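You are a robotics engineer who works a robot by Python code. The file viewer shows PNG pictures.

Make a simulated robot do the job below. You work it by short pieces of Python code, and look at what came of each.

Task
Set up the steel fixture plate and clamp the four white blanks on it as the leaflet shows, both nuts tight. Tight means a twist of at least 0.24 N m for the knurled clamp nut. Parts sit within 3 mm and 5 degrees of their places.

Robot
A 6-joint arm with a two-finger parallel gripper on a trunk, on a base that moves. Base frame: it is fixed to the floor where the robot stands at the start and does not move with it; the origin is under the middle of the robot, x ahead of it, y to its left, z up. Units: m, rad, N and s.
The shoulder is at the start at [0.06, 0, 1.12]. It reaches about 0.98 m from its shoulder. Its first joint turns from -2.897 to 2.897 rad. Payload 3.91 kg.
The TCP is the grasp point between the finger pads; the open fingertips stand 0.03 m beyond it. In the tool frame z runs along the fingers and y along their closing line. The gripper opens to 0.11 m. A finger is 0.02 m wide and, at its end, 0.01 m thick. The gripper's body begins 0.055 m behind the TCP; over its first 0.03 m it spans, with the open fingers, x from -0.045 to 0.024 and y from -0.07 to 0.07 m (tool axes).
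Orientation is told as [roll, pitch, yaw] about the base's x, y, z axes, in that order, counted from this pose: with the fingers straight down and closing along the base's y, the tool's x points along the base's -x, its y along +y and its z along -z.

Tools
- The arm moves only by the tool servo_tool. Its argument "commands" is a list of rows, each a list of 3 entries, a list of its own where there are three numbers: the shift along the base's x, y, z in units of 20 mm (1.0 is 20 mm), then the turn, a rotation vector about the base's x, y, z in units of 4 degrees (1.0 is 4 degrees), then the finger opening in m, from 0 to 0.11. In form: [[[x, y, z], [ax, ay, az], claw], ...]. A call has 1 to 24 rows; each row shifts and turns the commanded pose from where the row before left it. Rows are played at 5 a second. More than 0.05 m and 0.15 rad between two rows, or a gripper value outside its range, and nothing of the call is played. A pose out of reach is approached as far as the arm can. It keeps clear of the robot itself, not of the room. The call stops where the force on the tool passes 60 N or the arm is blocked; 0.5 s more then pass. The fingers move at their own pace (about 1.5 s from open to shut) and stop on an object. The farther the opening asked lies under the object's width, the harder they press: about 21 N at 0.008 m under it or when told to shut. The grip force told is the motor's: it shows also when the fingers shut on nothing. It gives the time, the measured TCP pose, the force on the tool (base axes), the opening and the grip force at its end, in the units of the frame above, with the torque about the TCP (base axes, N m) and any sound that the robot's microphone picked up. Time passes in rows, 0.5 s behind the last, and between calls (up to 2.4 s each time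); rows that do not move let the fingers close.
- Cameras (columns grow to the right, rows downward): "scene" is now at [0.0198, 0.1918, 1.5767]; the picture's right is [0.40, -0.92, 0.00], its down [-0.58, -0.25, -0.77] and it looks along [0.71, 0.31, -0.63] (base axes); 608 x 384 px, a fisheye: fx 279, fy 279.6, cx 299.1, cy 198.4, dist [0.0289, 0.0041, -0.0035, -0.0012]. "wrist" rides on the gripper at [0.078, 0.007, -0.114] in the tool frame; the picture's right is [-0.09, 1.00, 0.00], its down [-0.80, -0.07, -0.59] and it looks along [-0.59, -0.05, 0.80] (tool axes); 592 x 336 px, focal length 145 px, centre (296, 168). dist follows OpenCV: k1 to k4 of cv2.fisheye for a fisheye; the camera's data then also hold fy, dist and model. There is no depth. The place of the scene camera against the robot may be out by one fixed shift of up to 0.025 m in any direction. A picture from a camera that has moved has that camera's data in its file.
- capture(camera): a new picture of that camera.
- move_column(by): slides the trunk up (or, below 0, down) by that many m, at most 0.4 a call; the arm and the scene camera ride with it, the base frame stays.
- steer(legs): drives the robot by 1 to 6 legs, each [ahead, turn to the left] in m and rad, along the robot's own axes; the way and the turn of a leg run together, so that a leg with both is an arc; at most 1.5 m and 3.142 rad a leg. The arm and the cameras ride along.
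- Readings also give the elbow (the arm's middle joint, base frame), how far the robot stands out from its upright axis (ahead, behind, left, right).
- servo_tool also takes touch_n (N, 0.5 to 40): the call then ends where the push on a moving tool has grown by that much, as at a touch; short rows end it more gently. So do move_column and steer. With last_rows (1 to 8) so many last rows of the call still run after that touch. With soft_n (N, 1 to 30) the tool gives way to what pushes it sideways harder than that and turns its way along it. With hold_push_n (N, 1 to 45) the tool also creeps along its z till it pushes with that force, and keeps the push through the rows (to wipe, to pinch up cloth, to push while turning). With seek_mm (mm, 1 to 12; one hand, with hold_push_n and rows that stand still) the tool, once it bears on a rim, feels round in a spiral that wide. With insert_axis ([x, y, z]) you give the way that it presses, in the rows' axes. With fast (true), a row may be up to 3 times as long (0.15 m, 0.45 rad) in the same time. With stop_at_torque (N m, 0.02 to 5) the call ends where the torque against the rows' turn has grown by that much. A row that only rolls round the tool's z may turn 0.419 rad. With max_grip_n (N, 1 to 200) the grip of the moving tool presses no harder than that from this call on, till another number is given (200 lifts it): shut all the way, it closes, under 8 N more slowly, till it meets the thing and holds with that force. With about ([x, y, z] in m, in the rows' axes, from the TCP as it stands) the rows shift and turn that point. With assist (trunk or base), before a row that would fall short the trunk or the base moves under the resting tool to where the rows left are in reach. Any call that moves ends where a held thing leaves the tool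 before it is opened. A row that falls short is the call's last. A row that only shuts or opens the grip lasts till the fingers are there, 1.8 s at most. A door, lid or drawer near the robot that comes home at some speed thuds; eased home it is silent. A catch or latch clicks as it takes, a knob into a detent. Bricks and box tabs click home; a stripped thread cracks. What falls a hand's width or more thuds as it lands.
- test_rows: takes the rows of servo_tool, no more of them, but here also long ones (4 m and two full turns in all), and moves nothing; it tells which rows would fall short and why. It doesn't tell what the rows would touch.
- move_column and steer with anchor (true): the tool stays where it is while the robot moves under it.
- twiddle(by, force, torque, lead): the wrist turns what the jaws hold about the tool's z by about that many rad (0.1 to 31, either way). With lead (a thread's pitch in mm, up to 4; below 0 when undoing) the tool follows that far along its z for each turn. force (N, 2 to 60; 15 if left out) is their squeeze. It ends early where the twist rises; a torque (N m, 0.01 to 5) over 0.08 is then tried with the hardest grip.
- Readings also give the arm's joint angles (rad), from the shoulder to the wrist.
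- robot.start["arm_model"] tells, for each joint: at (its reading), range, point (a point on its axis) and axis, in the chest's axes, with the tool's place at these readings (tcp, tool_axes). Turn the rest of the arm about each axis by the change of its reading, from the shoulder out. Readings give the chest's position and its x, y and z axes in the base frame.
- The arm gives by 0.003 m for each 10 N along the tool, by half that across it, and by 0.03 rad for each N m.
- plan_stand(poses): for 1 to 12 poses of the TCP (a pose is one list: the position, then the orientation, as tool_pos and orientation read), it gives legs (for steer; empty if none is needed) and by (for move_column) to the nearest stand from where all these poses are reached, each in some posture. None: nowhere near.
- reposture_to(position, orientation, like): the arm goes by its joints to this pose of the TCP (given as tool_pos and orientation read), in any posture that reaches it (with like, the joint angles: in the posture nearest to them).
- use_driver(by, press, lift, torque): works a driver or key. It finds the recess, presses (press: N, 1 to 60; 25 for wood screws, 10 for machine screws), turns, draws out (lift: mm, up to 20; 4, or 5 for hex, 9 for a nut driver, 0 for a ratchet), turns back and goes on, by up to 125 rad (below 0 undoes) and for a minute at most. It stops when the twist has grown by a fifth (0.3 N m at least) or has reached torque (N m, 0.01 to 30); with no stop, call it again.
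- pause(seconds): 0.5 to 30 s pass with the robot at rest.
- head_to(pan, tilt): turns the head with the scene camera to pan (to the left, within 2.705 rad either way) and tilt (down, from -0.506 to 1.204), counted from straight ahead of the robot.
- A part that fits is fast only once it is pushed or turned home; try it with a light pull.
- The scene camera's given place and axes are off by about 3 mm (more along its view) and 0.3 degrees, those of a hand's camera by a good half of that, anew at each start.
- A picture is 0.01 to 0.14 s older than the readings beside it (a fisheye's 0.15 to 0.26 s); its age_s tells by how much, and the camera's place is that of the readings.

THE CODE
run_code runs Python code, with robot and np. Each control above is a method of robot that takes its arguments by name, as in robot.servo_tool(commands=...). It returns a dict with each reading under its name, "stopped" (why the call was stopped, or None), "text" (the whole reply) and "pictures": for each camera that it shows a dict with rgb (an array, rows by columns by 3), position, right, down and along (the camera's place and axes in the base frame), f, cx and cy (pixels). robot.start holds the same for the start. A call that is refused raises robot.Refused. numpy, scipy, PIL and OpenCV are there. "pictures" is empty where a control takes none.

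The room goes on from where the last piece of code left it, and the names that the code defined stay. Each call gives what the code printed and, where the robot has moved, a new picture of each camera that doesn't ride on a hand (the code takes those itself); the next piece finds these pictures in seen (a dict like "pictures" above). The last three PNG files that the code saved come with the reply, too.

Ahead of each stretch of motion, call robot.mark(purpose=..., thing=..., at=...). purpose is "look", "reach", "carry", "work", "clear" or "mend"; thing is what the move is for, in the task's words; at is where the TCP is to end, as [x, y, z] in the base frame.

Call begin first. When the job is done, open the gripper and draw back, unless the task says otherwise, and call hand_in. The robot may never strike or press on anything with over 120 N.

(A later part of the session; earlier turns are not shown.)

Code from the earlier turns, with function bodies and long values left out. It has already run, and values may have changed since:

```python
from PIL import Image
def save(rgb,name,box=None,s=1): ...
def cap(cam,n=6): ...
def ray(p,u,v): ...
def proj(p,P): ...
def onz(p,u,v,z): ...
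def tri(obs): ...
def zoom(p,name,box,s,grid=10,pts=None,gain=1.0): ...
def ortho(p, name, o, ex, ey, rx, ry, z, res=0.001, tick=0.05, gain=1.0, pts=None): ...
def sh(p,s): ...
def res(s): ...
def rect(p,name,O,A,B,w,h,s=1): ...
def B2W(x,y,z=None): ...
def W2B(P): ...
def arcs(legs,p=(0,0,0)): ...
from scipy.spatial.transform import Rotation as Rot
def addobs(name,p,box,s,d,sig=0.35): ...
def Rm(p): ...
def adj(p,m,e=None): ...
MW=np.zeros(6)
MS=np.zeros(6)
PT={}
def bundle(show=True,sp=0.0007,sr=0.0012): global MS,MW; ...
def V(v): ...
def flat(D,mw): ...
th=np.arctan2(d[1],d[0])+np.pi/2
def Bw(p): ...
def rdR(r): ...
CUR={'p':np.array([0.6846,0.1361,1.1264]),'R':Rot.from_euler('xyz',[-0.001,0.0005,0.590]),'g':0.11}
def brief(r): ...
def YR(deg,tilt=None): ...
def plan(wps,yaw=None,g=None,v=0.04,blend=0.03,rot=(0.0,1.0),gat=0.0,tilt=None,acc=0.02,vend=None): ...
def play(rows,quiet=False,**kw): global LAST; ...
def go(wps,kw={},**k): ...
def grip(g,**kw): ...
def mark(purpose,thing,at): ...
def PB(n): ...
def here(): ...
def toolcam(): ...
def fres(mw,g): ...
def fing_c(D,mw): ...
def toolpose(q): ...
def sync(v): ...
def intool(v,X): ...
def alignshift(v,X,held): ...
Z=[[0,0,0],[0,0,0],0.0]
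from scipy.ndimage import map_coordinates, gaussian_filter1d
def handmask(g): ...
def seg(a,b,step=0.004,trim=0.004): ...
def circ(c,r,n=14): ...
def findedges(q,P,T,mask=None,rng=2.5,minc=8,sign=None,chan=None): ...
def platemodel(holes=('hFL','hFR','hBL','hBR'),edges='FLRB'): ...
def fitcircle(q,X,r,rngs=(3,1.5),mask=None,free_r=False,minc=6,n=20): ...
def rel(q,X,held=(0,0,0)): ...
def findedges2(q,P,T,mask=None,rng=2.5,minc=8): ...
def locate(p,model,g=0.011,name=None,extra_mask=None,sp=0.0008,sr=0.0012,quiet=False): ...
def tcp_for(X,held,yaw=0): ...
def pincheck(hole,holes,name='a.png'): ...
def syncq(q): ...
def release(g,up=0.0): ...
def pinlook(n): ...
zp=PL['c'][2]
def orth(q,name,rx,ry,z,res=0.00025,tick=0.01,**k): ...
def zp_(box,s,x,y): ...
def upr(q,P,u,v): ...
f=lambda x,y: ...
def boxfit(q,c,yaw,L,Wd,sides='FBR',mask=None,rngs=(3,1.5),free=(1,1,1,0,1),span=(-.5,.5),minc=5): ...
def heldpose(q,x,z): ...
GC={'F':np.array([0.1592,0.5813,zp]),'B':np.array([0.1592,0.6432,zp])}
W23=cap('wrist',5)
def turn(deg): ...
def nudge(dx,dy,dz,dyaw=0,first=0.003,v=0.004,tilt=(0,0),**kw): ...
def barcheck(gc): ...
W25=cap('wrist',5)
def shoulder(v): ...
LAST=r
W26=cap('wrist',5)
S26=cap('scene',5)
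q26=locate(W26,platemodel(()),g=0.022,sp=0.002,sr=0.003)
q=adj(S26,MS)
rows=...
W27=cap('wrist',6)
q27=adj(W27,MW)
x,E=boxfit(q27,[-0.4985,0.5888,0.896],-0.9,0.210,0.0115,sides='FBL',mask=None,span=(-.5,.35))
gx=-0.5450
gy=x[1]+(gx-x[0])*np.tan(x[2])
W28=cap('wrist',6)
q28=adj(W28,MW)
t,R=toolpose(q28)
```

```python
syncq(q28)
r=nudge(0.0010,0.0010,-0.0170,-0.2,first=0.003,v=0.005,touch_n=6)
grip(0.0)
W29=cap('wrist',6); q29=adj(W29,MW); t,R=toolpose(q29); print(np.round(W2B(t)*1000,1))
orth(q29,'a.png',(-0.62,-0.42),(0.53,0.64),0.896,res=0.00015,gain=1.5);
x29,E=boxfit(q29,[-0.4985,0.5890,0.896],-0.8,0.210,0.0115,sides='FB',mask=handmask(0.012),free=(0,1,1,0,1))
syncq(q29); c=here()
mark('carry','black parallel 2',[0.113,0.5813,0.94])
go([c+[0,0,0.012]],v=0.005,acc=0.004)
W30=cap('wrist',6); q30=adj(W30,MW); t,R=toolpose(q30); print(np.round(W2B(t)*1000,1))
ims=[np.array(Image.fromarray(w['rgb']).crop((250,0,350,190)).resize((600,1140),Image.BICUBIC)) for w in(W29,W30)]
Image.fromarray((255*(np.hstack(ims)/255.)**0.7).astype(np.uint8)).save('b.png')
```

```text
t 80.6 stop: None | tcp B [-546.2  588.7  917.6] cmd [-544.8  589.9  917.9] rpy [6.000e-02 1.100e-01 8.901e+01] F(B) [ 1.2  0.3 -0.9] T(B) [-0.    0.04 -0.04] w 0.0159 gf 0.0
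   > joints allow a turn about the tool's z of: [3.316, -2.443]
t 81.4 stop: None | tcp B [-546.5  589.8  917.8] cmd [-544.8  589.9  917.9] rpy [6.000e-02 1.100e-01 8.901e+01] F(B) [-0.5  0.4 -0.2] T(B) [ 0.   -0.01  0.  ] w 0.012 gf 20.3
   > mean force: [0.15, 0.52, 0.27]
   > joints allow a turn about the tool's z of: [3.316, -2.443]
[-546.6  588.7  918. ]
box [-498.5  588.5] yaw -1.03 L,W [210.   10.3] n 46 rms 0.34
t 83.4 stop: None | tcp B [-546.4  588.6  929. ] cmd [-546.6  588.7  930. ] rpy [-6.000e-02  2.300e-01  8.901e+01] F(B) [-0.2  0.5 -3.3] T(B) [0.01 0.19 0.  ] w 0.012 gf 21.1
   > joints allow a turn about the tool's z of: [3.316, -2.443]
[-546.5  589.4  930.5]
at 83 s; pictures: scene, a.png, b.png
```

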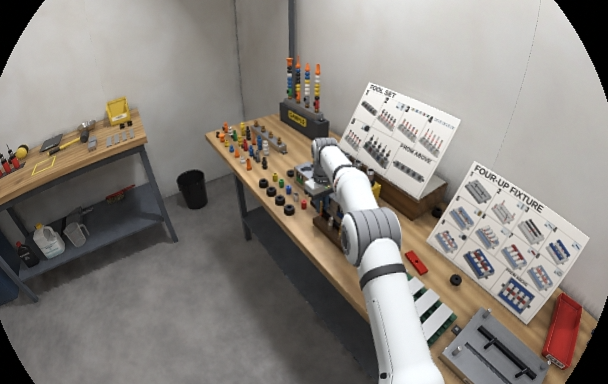

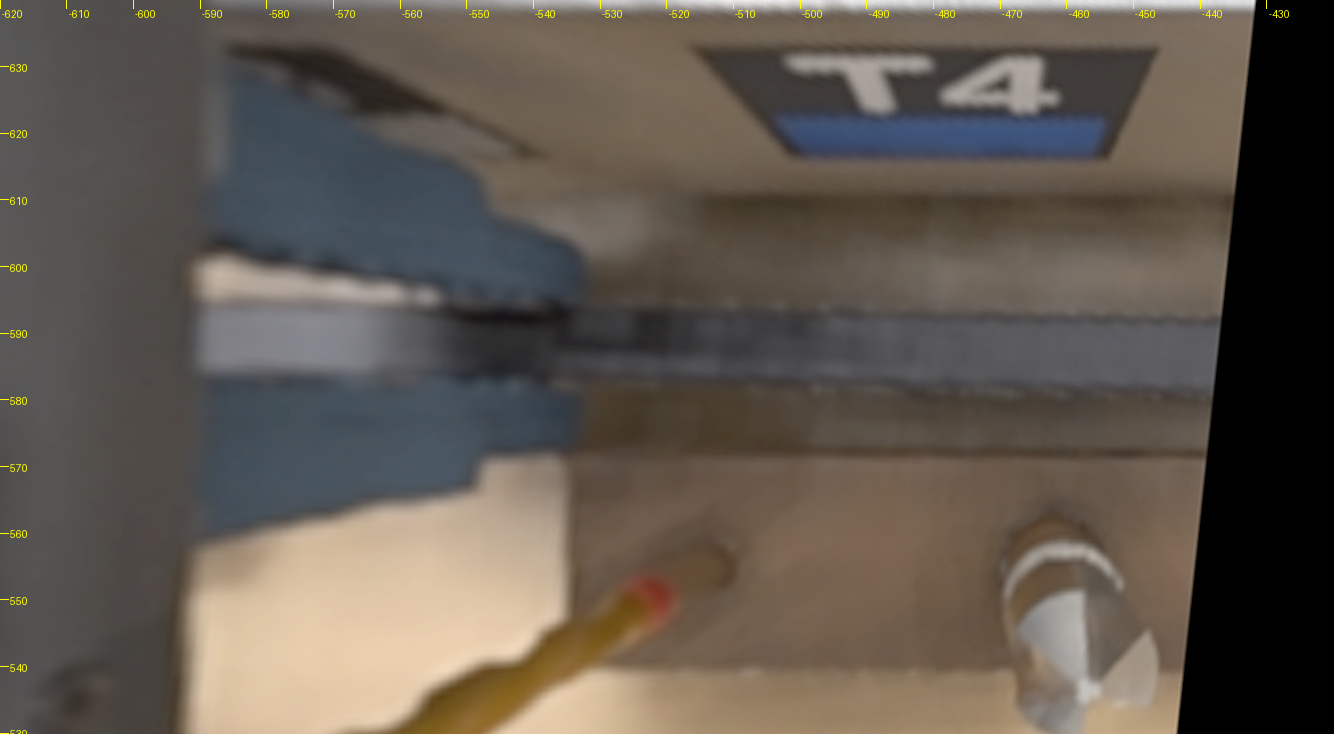

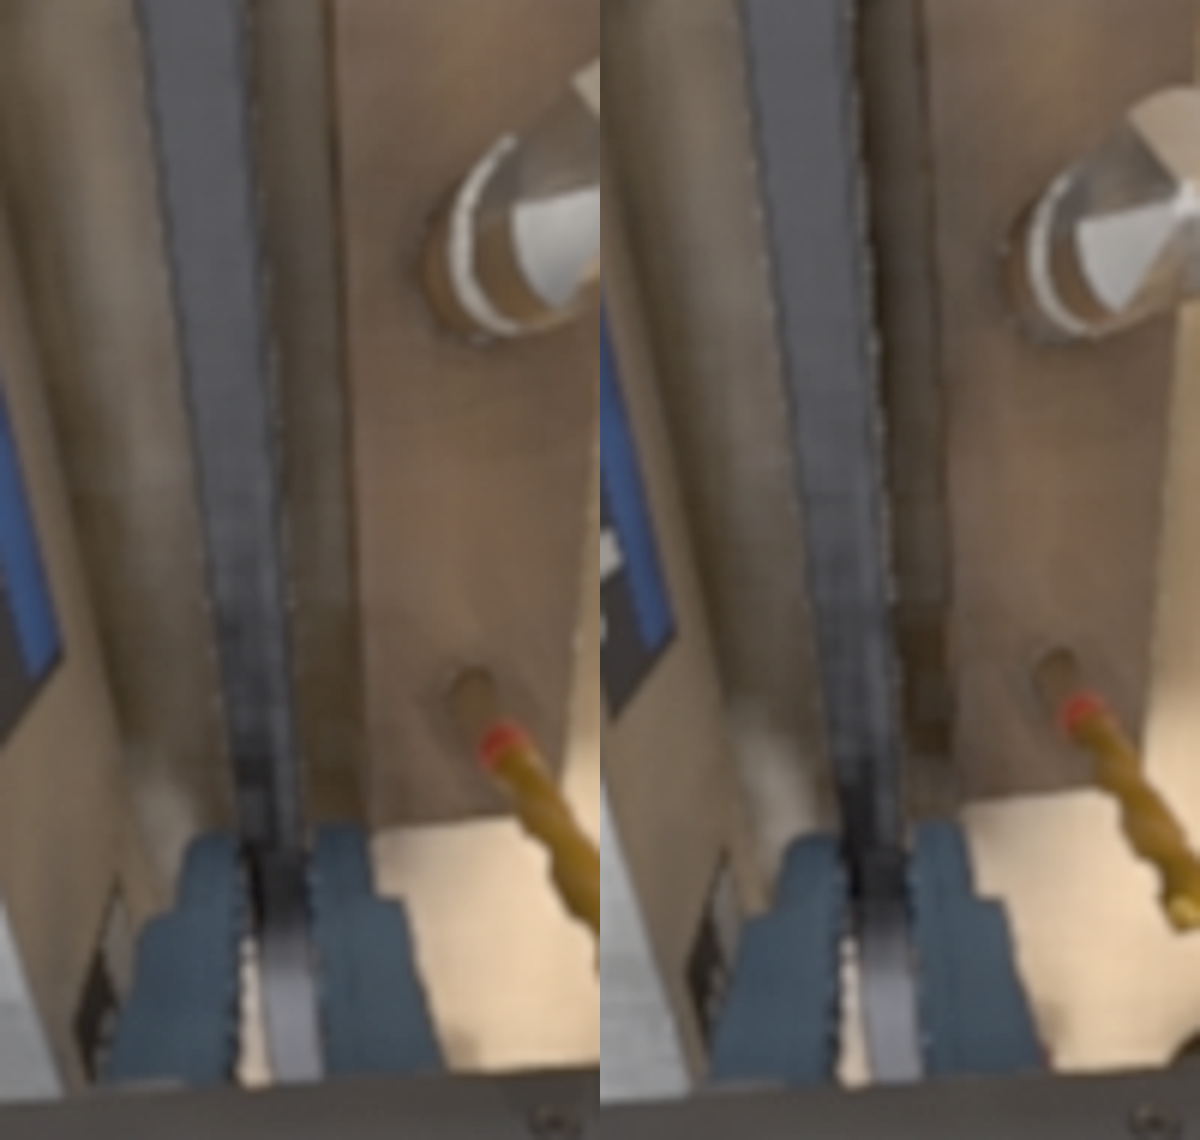

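```python
HP=np.array([0.0464,0.0,0.022]); 
syncq(q30); c=here(); CUR['R']=rdR(LAST)
h=tcp_for(Bw(GC['F']+[0,0,0.018+0.006]),HP,90); print(h)
go([[c[0],c[1],1.003],[h[0],h[1],1.003],h],yaw=90,blend=0.02,v=0.032,acc=0.009,vend=0.007,rot=(0.15,0.8))
def grooves(which):
    parts=[]
    for k in which:
        g=GC[k]; hw=0.0063
        C=[Bw(g+[sx*0.1055,sy*hw,0]) for sx,sy in((-1,-1),(1,-1),(1,1),(-1,1))]
        parts+=[seg(C[1],C[2],0.002,0.002)]
    return parts
def pm(holes=(),edges='FRBL',extra=()):
    P,T=platemodel(holes,edges)
    for p_,t_ in extra: P=np.vstack([P,p_]); T=np.vstack([T,t_])
    return P,T
W31=cap('wrist',6); q31=locate(W31,pm((),'FRB'))
zoom(q31,'a.png',(0,0,592,230),2.6,50)
orth(q31,'b.png',(0.05,0.25),(0.51,0.66),zp,res=0.00015);
```

```text
[0.1128     0.5813     0.95409129]
t 90.1 stop: None | tcp B [112.4 582.  954.1] cmd [112.8 581.3 954.1] rpy [ 6.000e-02 -2.300e-01  9.015e+01] F(B) [ 0.3  0.1 -4.5] T(B) [-0.03  0.15 -0.02] w 0.012 gf 21.1
   > joints allow a turn about the tool's z of: [4.538, -1.396]
edges 68 rms px 0.11 corr [ 0.6  0.4 -0.8 -0.  -0.3  0.4  0.1] tool [112.5 581.9 953. ] [ 0.1  -0.23 89.94]
at 90 s; pictures: scene, a.png, b.png
```

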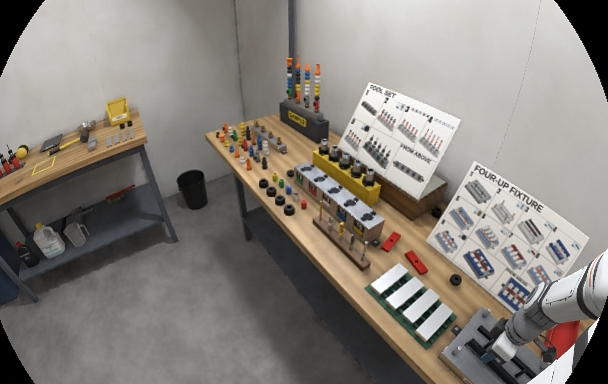

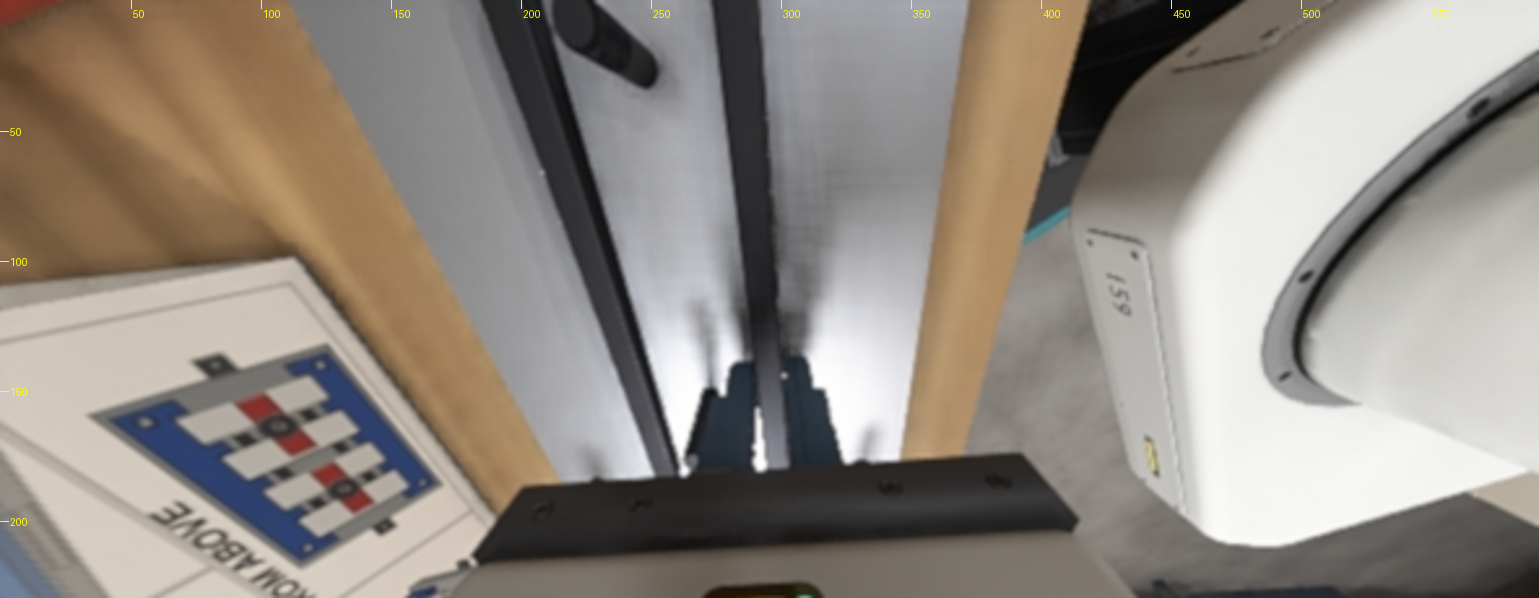

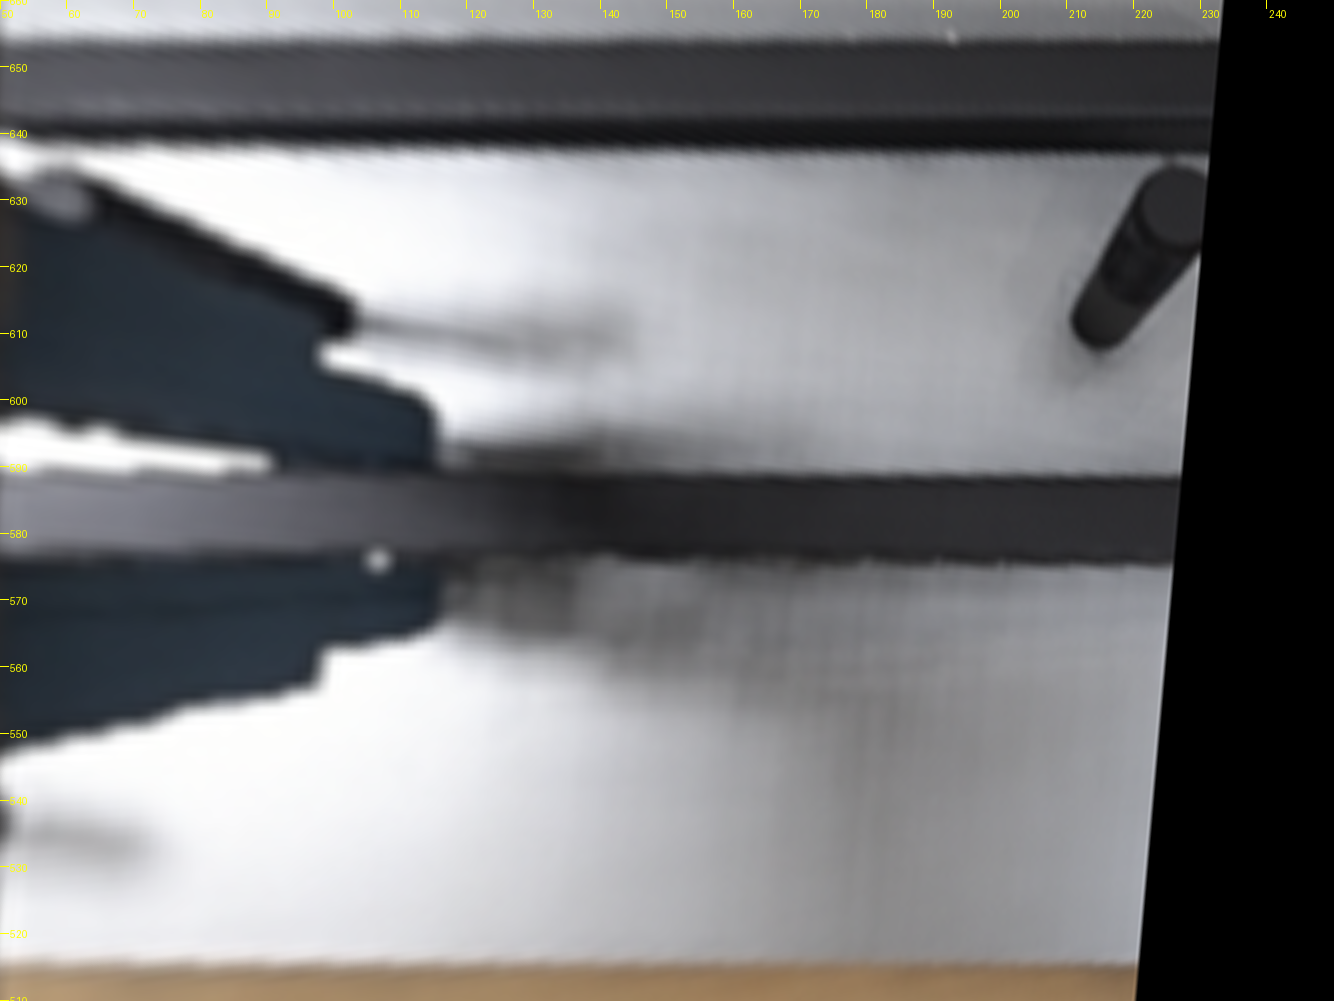

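```python
STUD={'L':np.array([0.1012,0.6123,zp]),'R':np.array([0.2172,0.6123,zp])}; ZST=0.959
def studedges(cam,which='LR',base=True,zlo=None):
    """the studs' outline as seen from cam: two sides, the near half of the foot, the far half of the top"""
    parts=[]
    for k in which:
        C=Bw(STUD[k]); d=C-cam; d[2]=0; d/=np.linalg.norm(d); n=np.array([-d[1],d[0],0]); z0=zp if zlo is None else zlo
        for s in(-1,1): parts.append(seg(C+s*0.004*n+[0,0,z0-zp],C+s*0.004*n+[0,0,ZST-zp],0.003,0.003))
        a=np.linspace(-1.2,1.2,9)
        if base and zlo is None: parts.append((C-0.004*(np.cos(a)[:,None]*d+np.sin(a)[:,None]*n),np.sin(a)[:,None]*d-np.cos(a)[:,None]*n))
        parts.append((C+[0,0,ZST-zp]+0.004*(np.cos(a)[:,None]*d+np.sin(a)[:,None]*n),-np.sin(a)[:,None]*d+np.cos(a)[:,None]*n))
    return parts
for W in (W23,W25,W31):
    q=locate(W,pm((),'FRB',studedges(adj(W,MW)['position'],'R')),sp=0.0012)
q31=q; t,R=toolpose(q31); ztop=(t+R@HP)[2]; print(W2B(t+R@HP))
x,E=boxfit(q31,W2B(t+R@HP),0,0.210,0.0115,sides='FB',mask=handmask(0.012),free=(0,1,1,0,1))
orth(q31,'b.png',(0.14,0.24),(0.56,0.66),zp,res=0.0001,pts=[STUD['R'][:2]]);
```

```text
edges 128 rms px 0.29 corr [-0.5  0.4 -0.8 -0.6 -0.2  0.6 -0.6] tool [160.  642.  953.5] [-0.25 -0.21 89.71]
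edges 157 rms px 0.16 corr [-1.4 -0.4 -1.  -0.5  0.2  0.4 -0.2] tool [ 157.9  642.  1045.2] [-0.21 -0.17 90.24]
edges 88 rms px 0.14 corr [ 1.3 -0.4 -1.  -0.3 -0.2  0.4 -0.1] tool [113.6 582.1 952.8] [ 0.11 -0.22 89.94]
[0.15988404 0.58196506 0.93065204]
box [159.88 581.62] yaw -0.52 L,W [210.   11.6] n 58 rms 0.2
at 90 s; pictures: b.png
```

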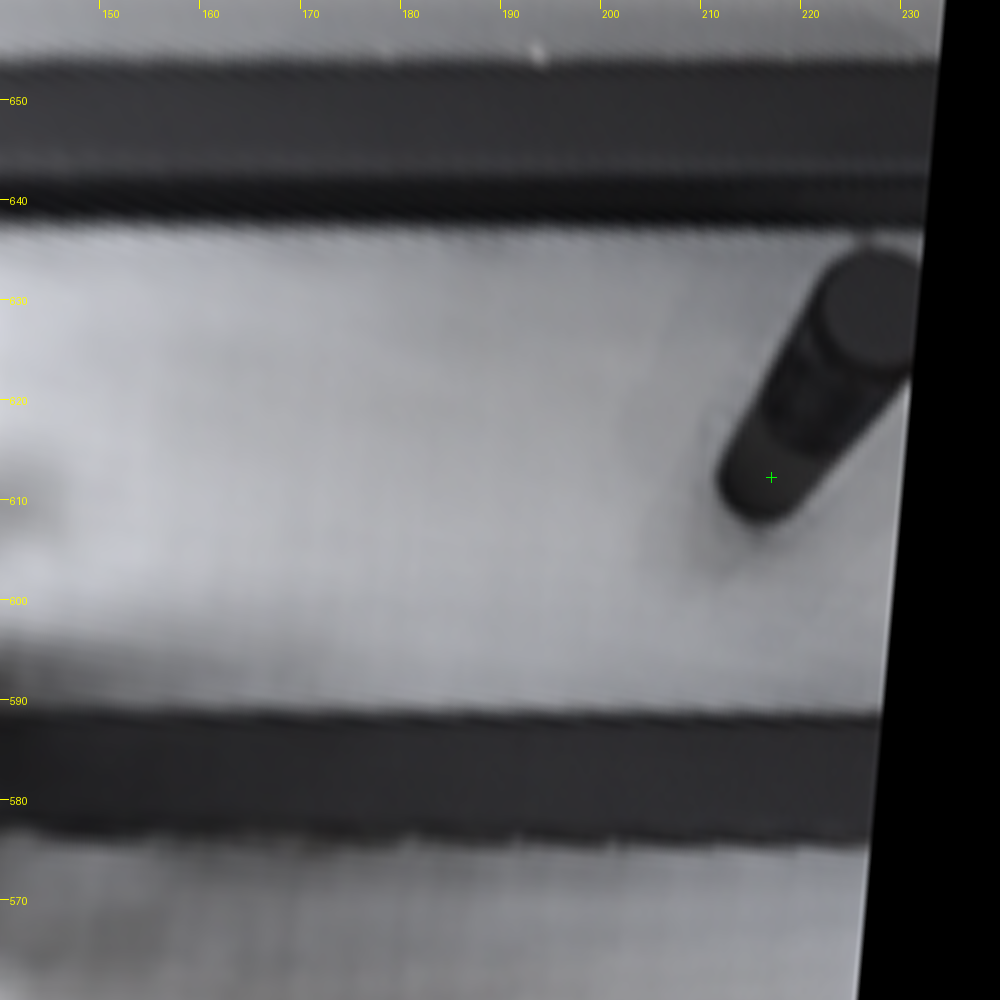

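```python
def locate(p,model,g=0.011,name=None,extra_mask=None,sp=0.0015,sr=0.0012,quiet=False,rngs=(4,2.5,1.5,1.5)):
    P,T=model; e=np.zeros(7); mask=handmask(g)
    if extra_mask is not None: mask=mask|extra_mask
    pri=np.array([sp,sp,0.0008]+[sr]*3+[0.0002])
    for rng in rngs:
        q=adj(p,MW,e); I,E,N,Sg=findedges2(q,P,T,mask,rng=rng)
        f=lambda e: np.sum((proj(adj(p,MW,e),P[I])-E)*N,1)-Sg*e[6]*1000
        for it in range(4):
            r=f(e); J=np.array([(f(e+d)-r)/1e-6 for d in np.eye(7)*1e-6]).T
            w=1/(1+(r/(0.4*rng))**2)**2/0.6**2
            e=e-np.linalg.solve(J.T@(w[:,None]*J)+np.diag(1/pri**2),J.T@(w*r)+e/pri**2)
    q=adj(p,MW,e); t,R=toolpose(q)
    if not quiet: print('edges',len(I),'rms px',np.round(np.median(np.abs(f(e)))*1.48,2),'corr',np.round(e*1000,1),'tool',np.round(W2B(t)*1000,1),np.round(np.degrees(Rot.from_matrix(R@np.diag([-1,1,-1])).as_euler('xyz')-[0,0,th]),2))
    if name: zoom(q,name,(0,0,592,230),2.6,50,pts=E)
    return q
q31=locate(W31,pm((),'FRB',studedges(adj(W31,MW)['position'],'R')))
syncq(q31)
r=nudge(-0.0019,-0.0005,-0.016,0.4,first=0.002,v=0.003,touch_n=4)
W32=cap('wrist',6); q32=locate(W32,pm((),'FRB',studedges(adj(W32,MW)['position'],'R')))
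t,R=toolpose(q32); print('bar',np.round(W2B(t+R@HP)*1000,1),'bottom over plate',round(((t+R@HP)[2]-0.018-zp)*1000,1))
orth(q32,'b.png',(0.05,0.25),(0.51,0.66),zp,res=0.00015,pts=[STUD['R'][:2]]);
```

```text
edges 100 rms px 0.12 corr [ 2.  -1.8 -0.9 -0.5 -0.4  0.3 -0. ] tool [115.2 582.  952.9] [ 0.11 -0.21 89.93]
t 92.0 stop: stopped in row 6: the force on the tool changed by as much as was asked; the commanded pose now lies on the row's line, as far along as the tool got | tcp B [110.4 581.2 942.5] cmd [110.4 581.2 942.5] rpy [6.000e-02 0.000e+00 9.032e+01] F(B) [ 0.9  0.9 -4.2] T(B) [-0.    0.11  0.01] w 0.012 gf 21.4
   > joints allow a turn about the tool's z of: [4.538, -1.396]
   > stopped in row 6: the force on the tool changed by as much as was asked; the commanded pose now lies on the row's line, as far along as the tool got
edges 95 rms px 0.13 corr [ 0.7 -1.2 -0.7 -0.5 -0.2  0.7  0. ] tool [113.8 581.3 942.3] [ 4.000e-02 -3.000e-02  9.028e+01]
bar [160.2 581.5 920.3] bottom over plate -5.8
at 92 s; pictures: scene, b.png
```

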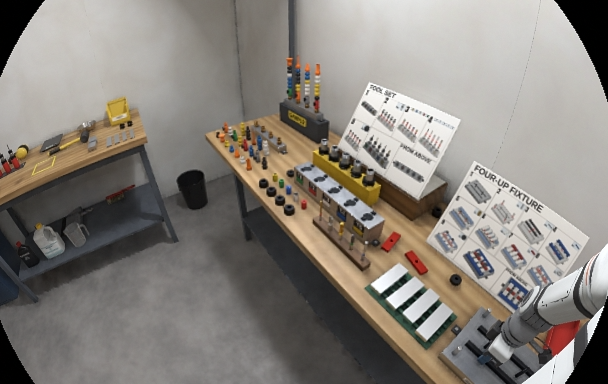

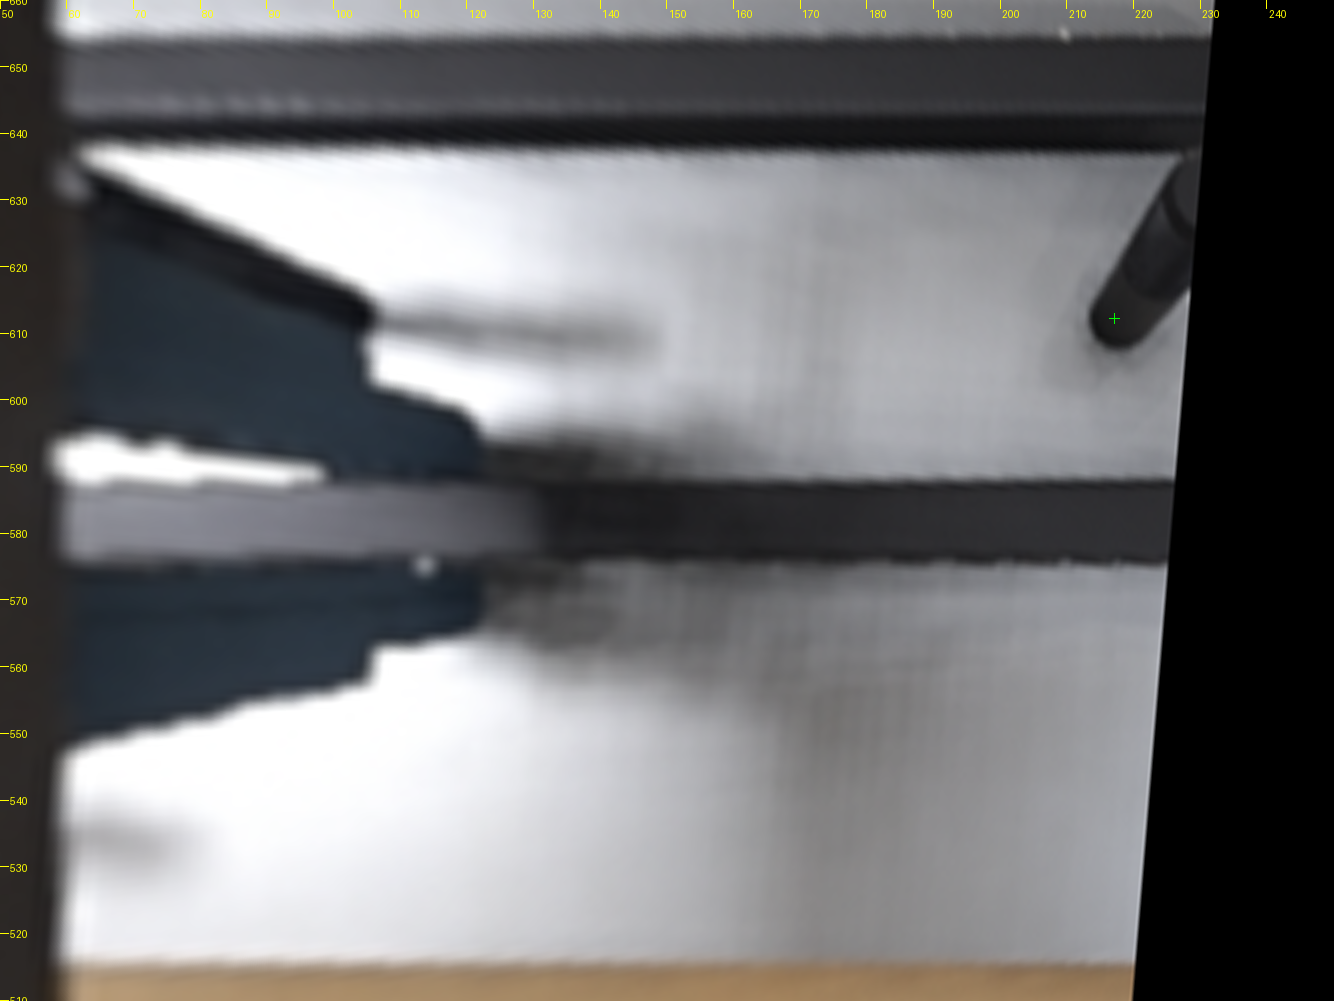

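```python
def barprof(W):
    g=W['rgb'].astype(float).mean(2); out=[]
    for v0 in(5,25,50,75,100):
        L=[];Rr=[]
        for v in range(v0-4,v0+5):
            row=gaussian_filter1d(g[v],0.6); gr=np.gradient(row); u0=int(282+v*0.09)
            a=u0-12+np.argmin(gr[u0-12:u0]); b=u0+np.argmax(gr[u0:u0+12])
            f=lambda j: j+0.5*(gr[j-1]-gr[j+1])/(gr[j-1]-2*gr[j]+gr[j+1])
            L.append(f(a));Rr.append(f(b))
        out.append((v0,round(np.mean(L),2),round(np.mean(Rr),2),round(np.mean(Rr)-np.mean(L),2)))
    print(out)
for W in(W23,W31,W32): barprof(W)
S=cap('scene',6); zoom(S,'a.png',(430,300,560,384),10,gain=1.4)
ims=[np.array(Image.fromarray(w['rgb']).crop((250,0,330,190)).resize((480,1140),Image.BICUBIC)) for w in(W29,W31,W32)]
Image.fromarray((255*(np.hstack(ims)/255.)**0.6).astype(np.uint8)).save('b.png')
```

```text
[(5, np.float64(274.84), np.float64(289.7), np.float64(14.86)), (25, np.float64(275.17), np.float64(292.09), np.float64(16.91)), (50, np.float64(278.34), np.float64(294.04), np.float64(15.7)), (75, np.float64(281.46), np.float64(295.78), np.float64(14.32)), (100, np.float64(284.71), np.float64(297.35), np.float64(12.64))]
[(5, np.float64(273.71), np.float64(292.04), np.float64(18.33)), (25, np.float64(276.11), np.float64(293.26), np.float64(17.15)), (50, np.float64(279.06), np.float64(295.13), np.float64(16.07)), (75, np.float64(282.06), np.float64(296.63), np.float64(14.57)), (100, np.float64(285.02), np.float64(298.19), np.float64(13.17))]
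[(5, np.float64(273.25), np.float64(292.0), np.float64(18.75)), (25, np.float64(275.71), np.float64(293.12), np.float64(17.42)), (50, np.float64(278.8), np.float64(294.9), np.float64(16.1)), (75, np.float64(281.86), np.float64(296.31), np.float64(14.44)), (100, np.float64(284.86), np.float64(297.98), np.float64(13.11))]
at 92 s; pictures: a.png, b.png
```

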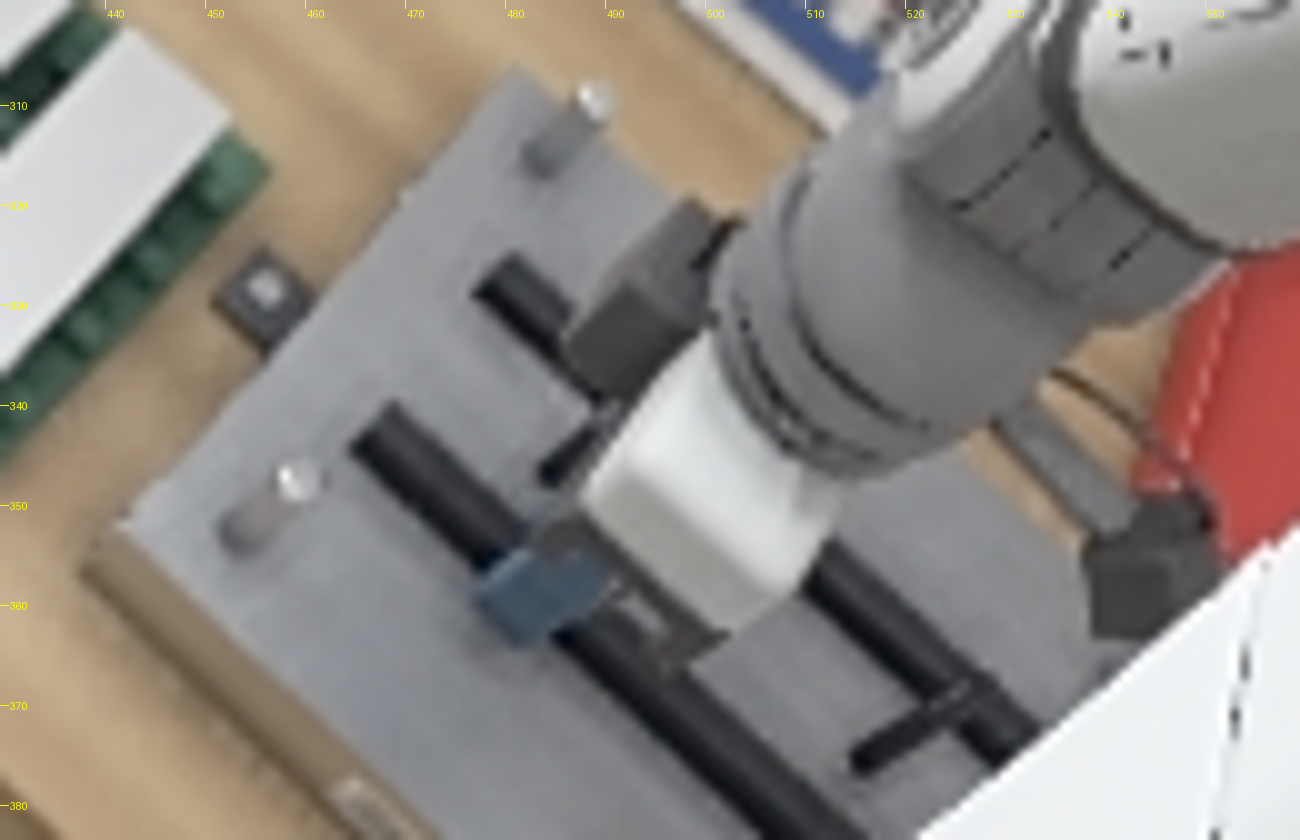

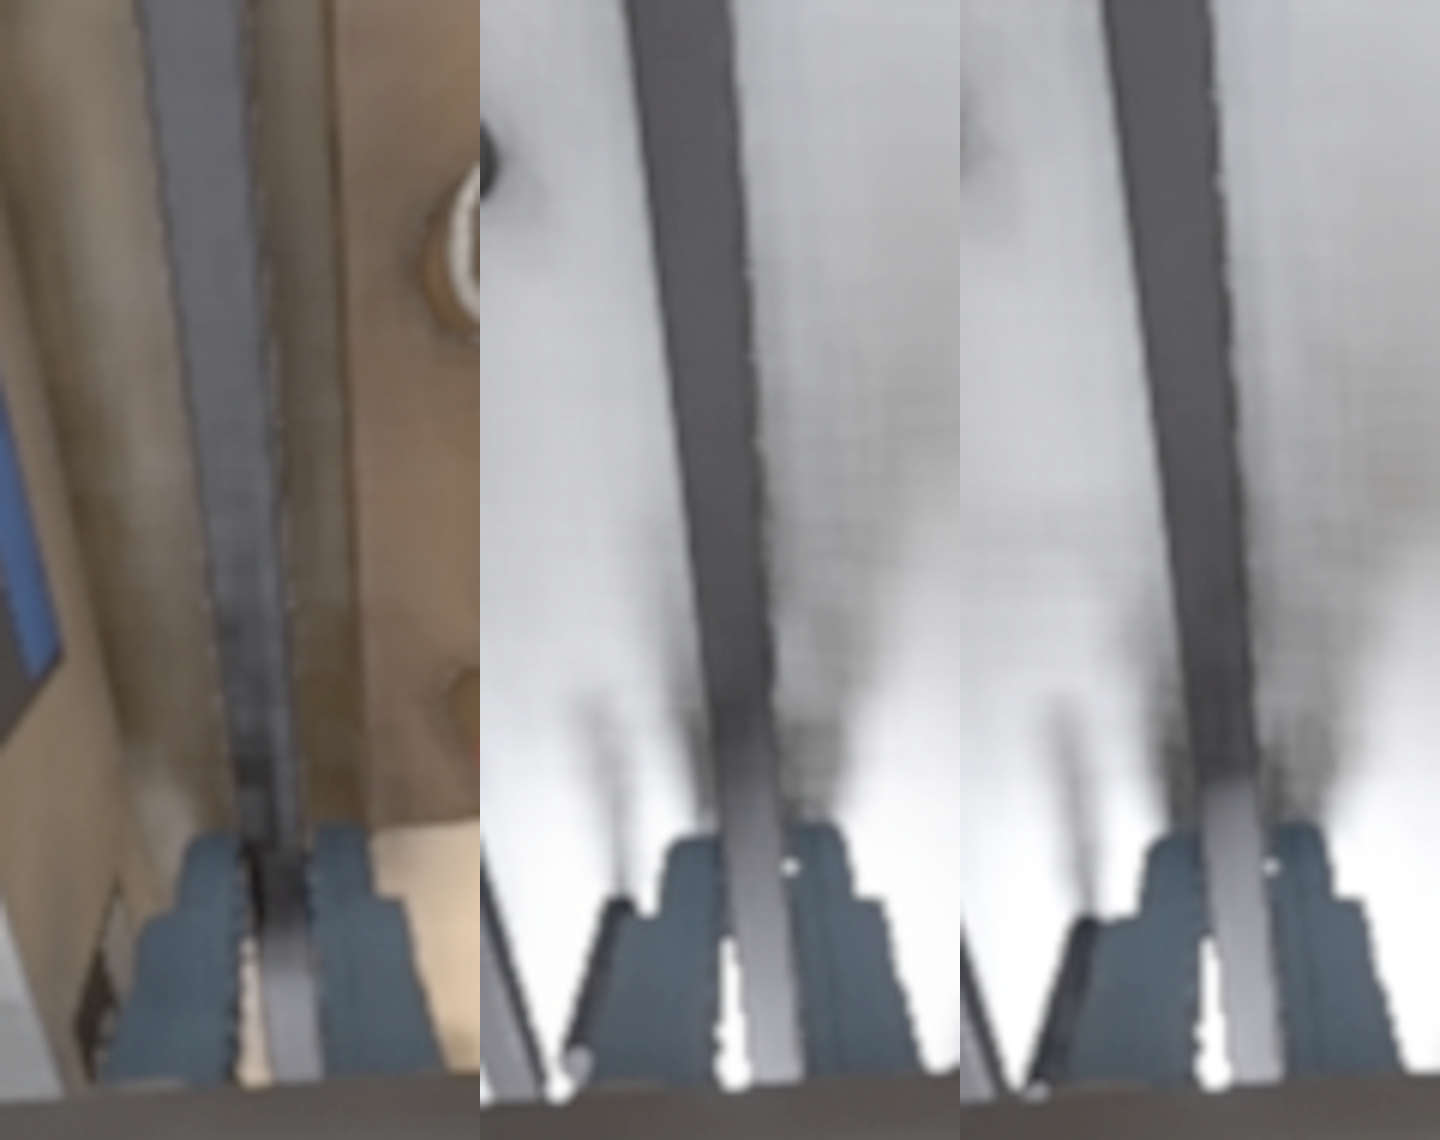

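```python
syncq(q32)
mark('work','black parallel 2',[0.112,0.5813,0.9395])
rows=[[[float(a) for a in Bw([-0.0016,0,0.0])/0.02],[0,0,0],0.0],Z]+[[[0,0,-0.0013/0.02],[0,0,0],0.0]]*4
r=play(rows,touch_n=12)
W33=cap('wrist',6); q33=locate(W33,pm((),'FRB',studedges(adj(W33,MW)['position'],'R')))
t,R=toolpose(q33); print('bar',np.round(W2B(t+R@HP)*1000,1),'bottom over plate',round(((t+R@HP)[2]-0.018-zp)*1000,1))
barprof(W33)
zoom(W33,'a.png',(230,0,370,190),5,gain=1.5)
```

```text
t 93.9 stop: stopped in row 6: the force on the tool changed by as much as was asked; the commanded pose now lies on the row's line, as far along as the tool got | tcp B [110.5 580.8 939.4] cmd [110.5 580.8 939.4] rpy [-6.00e-02  8.00e-01  9.01e+01] F(B) [ 5.6  0.4 -2.9] T(B) [ 0.02  0.03 -0.02] w 0.012 gf 20.7
   > joints allow a turn about the tool's z of: [4.538, -1.396]
   > stopped in row 6: the force on the tool changed by as much as was asked; the commanded pose now lies on the row's line, as far along as the tool got
edges 92 rms px 0.12 corr [ 1.4 -1.2 -0.2 -0.3 -0.3  0.4  0. ] tool [113.3 580.9 940.2] [-0.16  0.72 90.1 ]
bar [160.  581.  918.8] bottom over plate -7.3
[(5, np.float64(273.33), np.float64(291.2), np.float64(17.87)), (25, np.float64(275.73), np.float64(292.53), np.float64(16.8)), (50, np.float64(278.81), np.float64(294.34), np.float64(15.53)), (75, np.float64(281.89), np.float64(296.03), np.float64(14.14)), (100, np.float64(284.91), np.float64(297.84), np.float64(12.93))]
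at 94 s; pictures: scene, a.png
```

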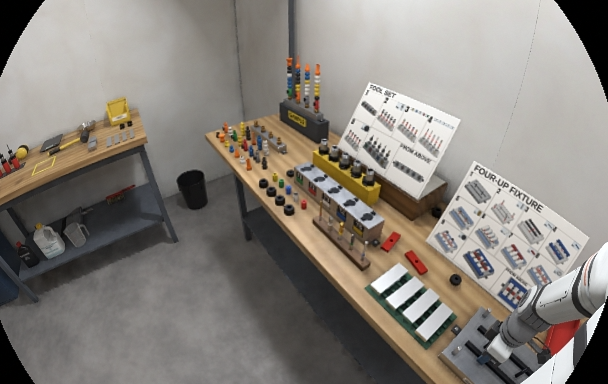

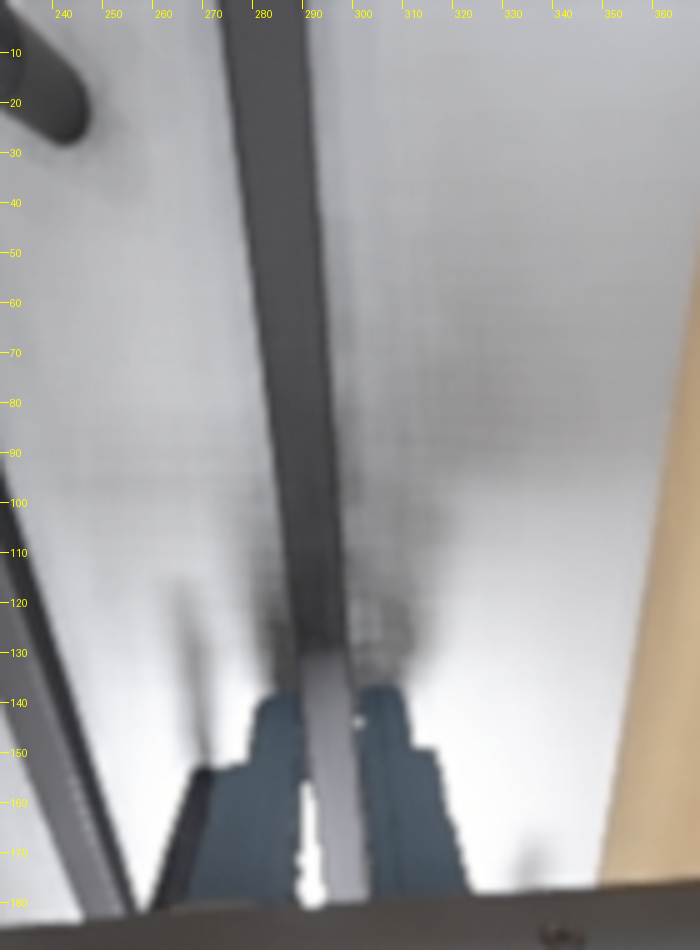

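```python
syncq(q33); CUR['R']=Rot.from_matrix(toolpose(q33)[1]@np.diag([-1,1,-1]))
r=nudge(0.0015,0,-0.0008,0,first=0.0008,tilt=(0.3,1.1))
c=here()
mark('clear','black parallel 2',[c[0],c[1],1.0])
release(0.0165)
go([[c[0],c[1],1.012]],v=0.025,yaw=90,rot=(0.6,1))
W34=cap('wrist',6); q34=locate(W34,pm((),'FRB',studedges(adj(W34,MW)['position'],'R')),g=0.0165)
orth(q34,'b.png',(0.01,0.29),(0.51,0.71),0.918,res=0.0002);
S=cap('scene',6); zoom(S,'a.png',(430,300,560,384),10,gain=1.4)
```

```text
t 94.5 stop: None | tcp B [110.9 580.7 939.4] cmd [114.8 580.9 939.4] rpy [-0.46 -0.23 90.38] F(B) [ 0.8  1.9 -0.3] T(B) [ 0.03 -0.25 -0.11] w 0.012 gf 20.9
   > joints allow a turn about the tool's z of: [4.538, -1.396]
t 97.8 stop: None | tcp B [ 109.8  581.5 1010.8] cmd [ 114.8  580.9 1012. ] rpy [ 0.46 -0.92 90.32] F(B) [ 0.4 -0.3  0.5] T(B) [ 0.01 -0.02  0.03] w 0.017 gf 0.2
   > joints allow a turn about the tool's z of: [4.538, -1.396]
edges 149 rms px 0.21 corr [-0.1 -0.7 -1.5 -1.  -0.2  0.1 -0.3] tool [ 112.6  581.  1009.5] [ 0.31 -0.92 90.23]
at 98 s; pictures: scene, b.png, a.png
```

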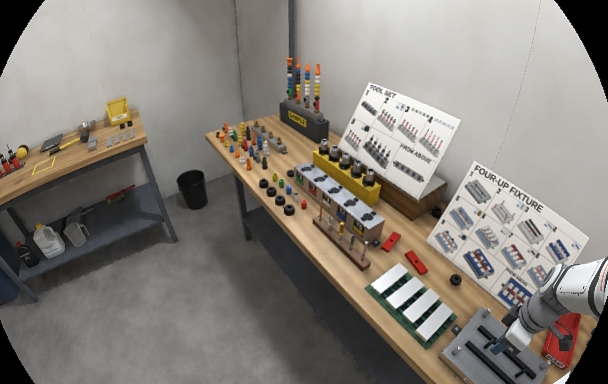

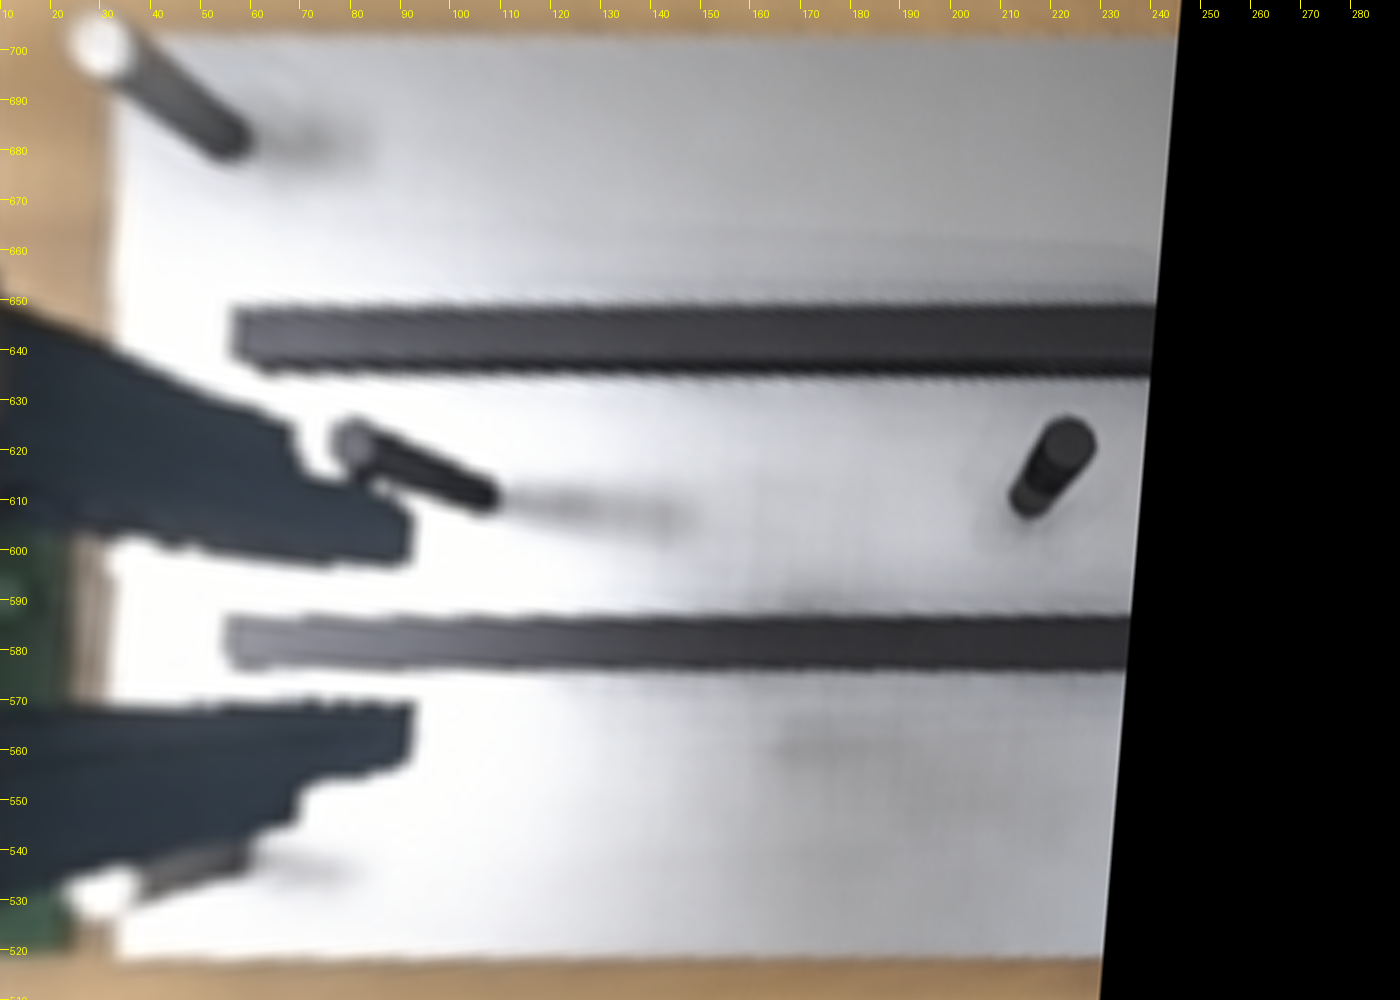

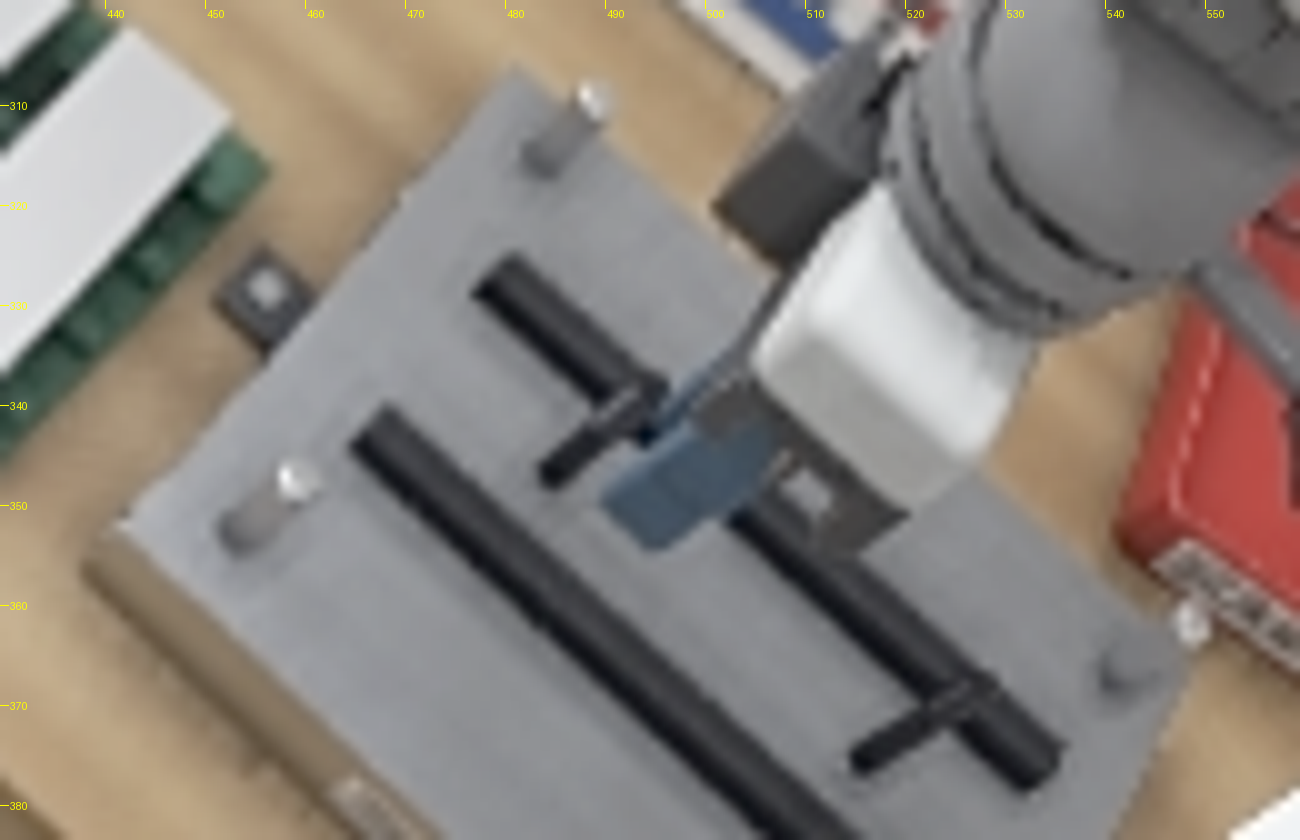

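```python
def syncR(q): CUR['R']=Rot.from_matrix(toolpose(q)[1]@np.diag([-1,1,-1]))
syncq(q34); syncR(q34)
mark('reach','blue rail 1',[0.423,0.851,0.92])
rows=plan([[0.30,0.70,1.025],[0.423,0.851,1.025],[0.423,0.851,0.99]],yaw=-5.8,g=0.060,blend=0.04,rot=(0.05,0.9),v=0.04,vend=0.012)
print(len(rows),robot.test_rows(commands=rows)['text'])
play(rows)
W35=cap('wrist',6); q35=adj(W35,MW); t,R=toolpose(q35); print(np.round(W2B(t)*1000,1))
zoom(q35,'a.png',(150,0,450,200),5,gain=1.3)
orth(q35,'b.png',(0.34,0.56),(0.70,1.0),0.904,res=0.00025,gain=1.3);
```

```text
16 every row is in reach
t 101.5 stop: None | tcp B [419.7 850.4 992.2] cmd [423. 851. 990.] rpy [ 0.17  0.23 -5.53] F(B) [-0.6 -0.2 -0.5] T(B) [-0.02 -0.02 -0.01] w 0.0599 gf 0.0
   > joints allow a turn about the tool's z of: [3.316, -2.618]
[421.6 849.4 992.4]
at 101 s; pictures: scene, a.png, b.png
```

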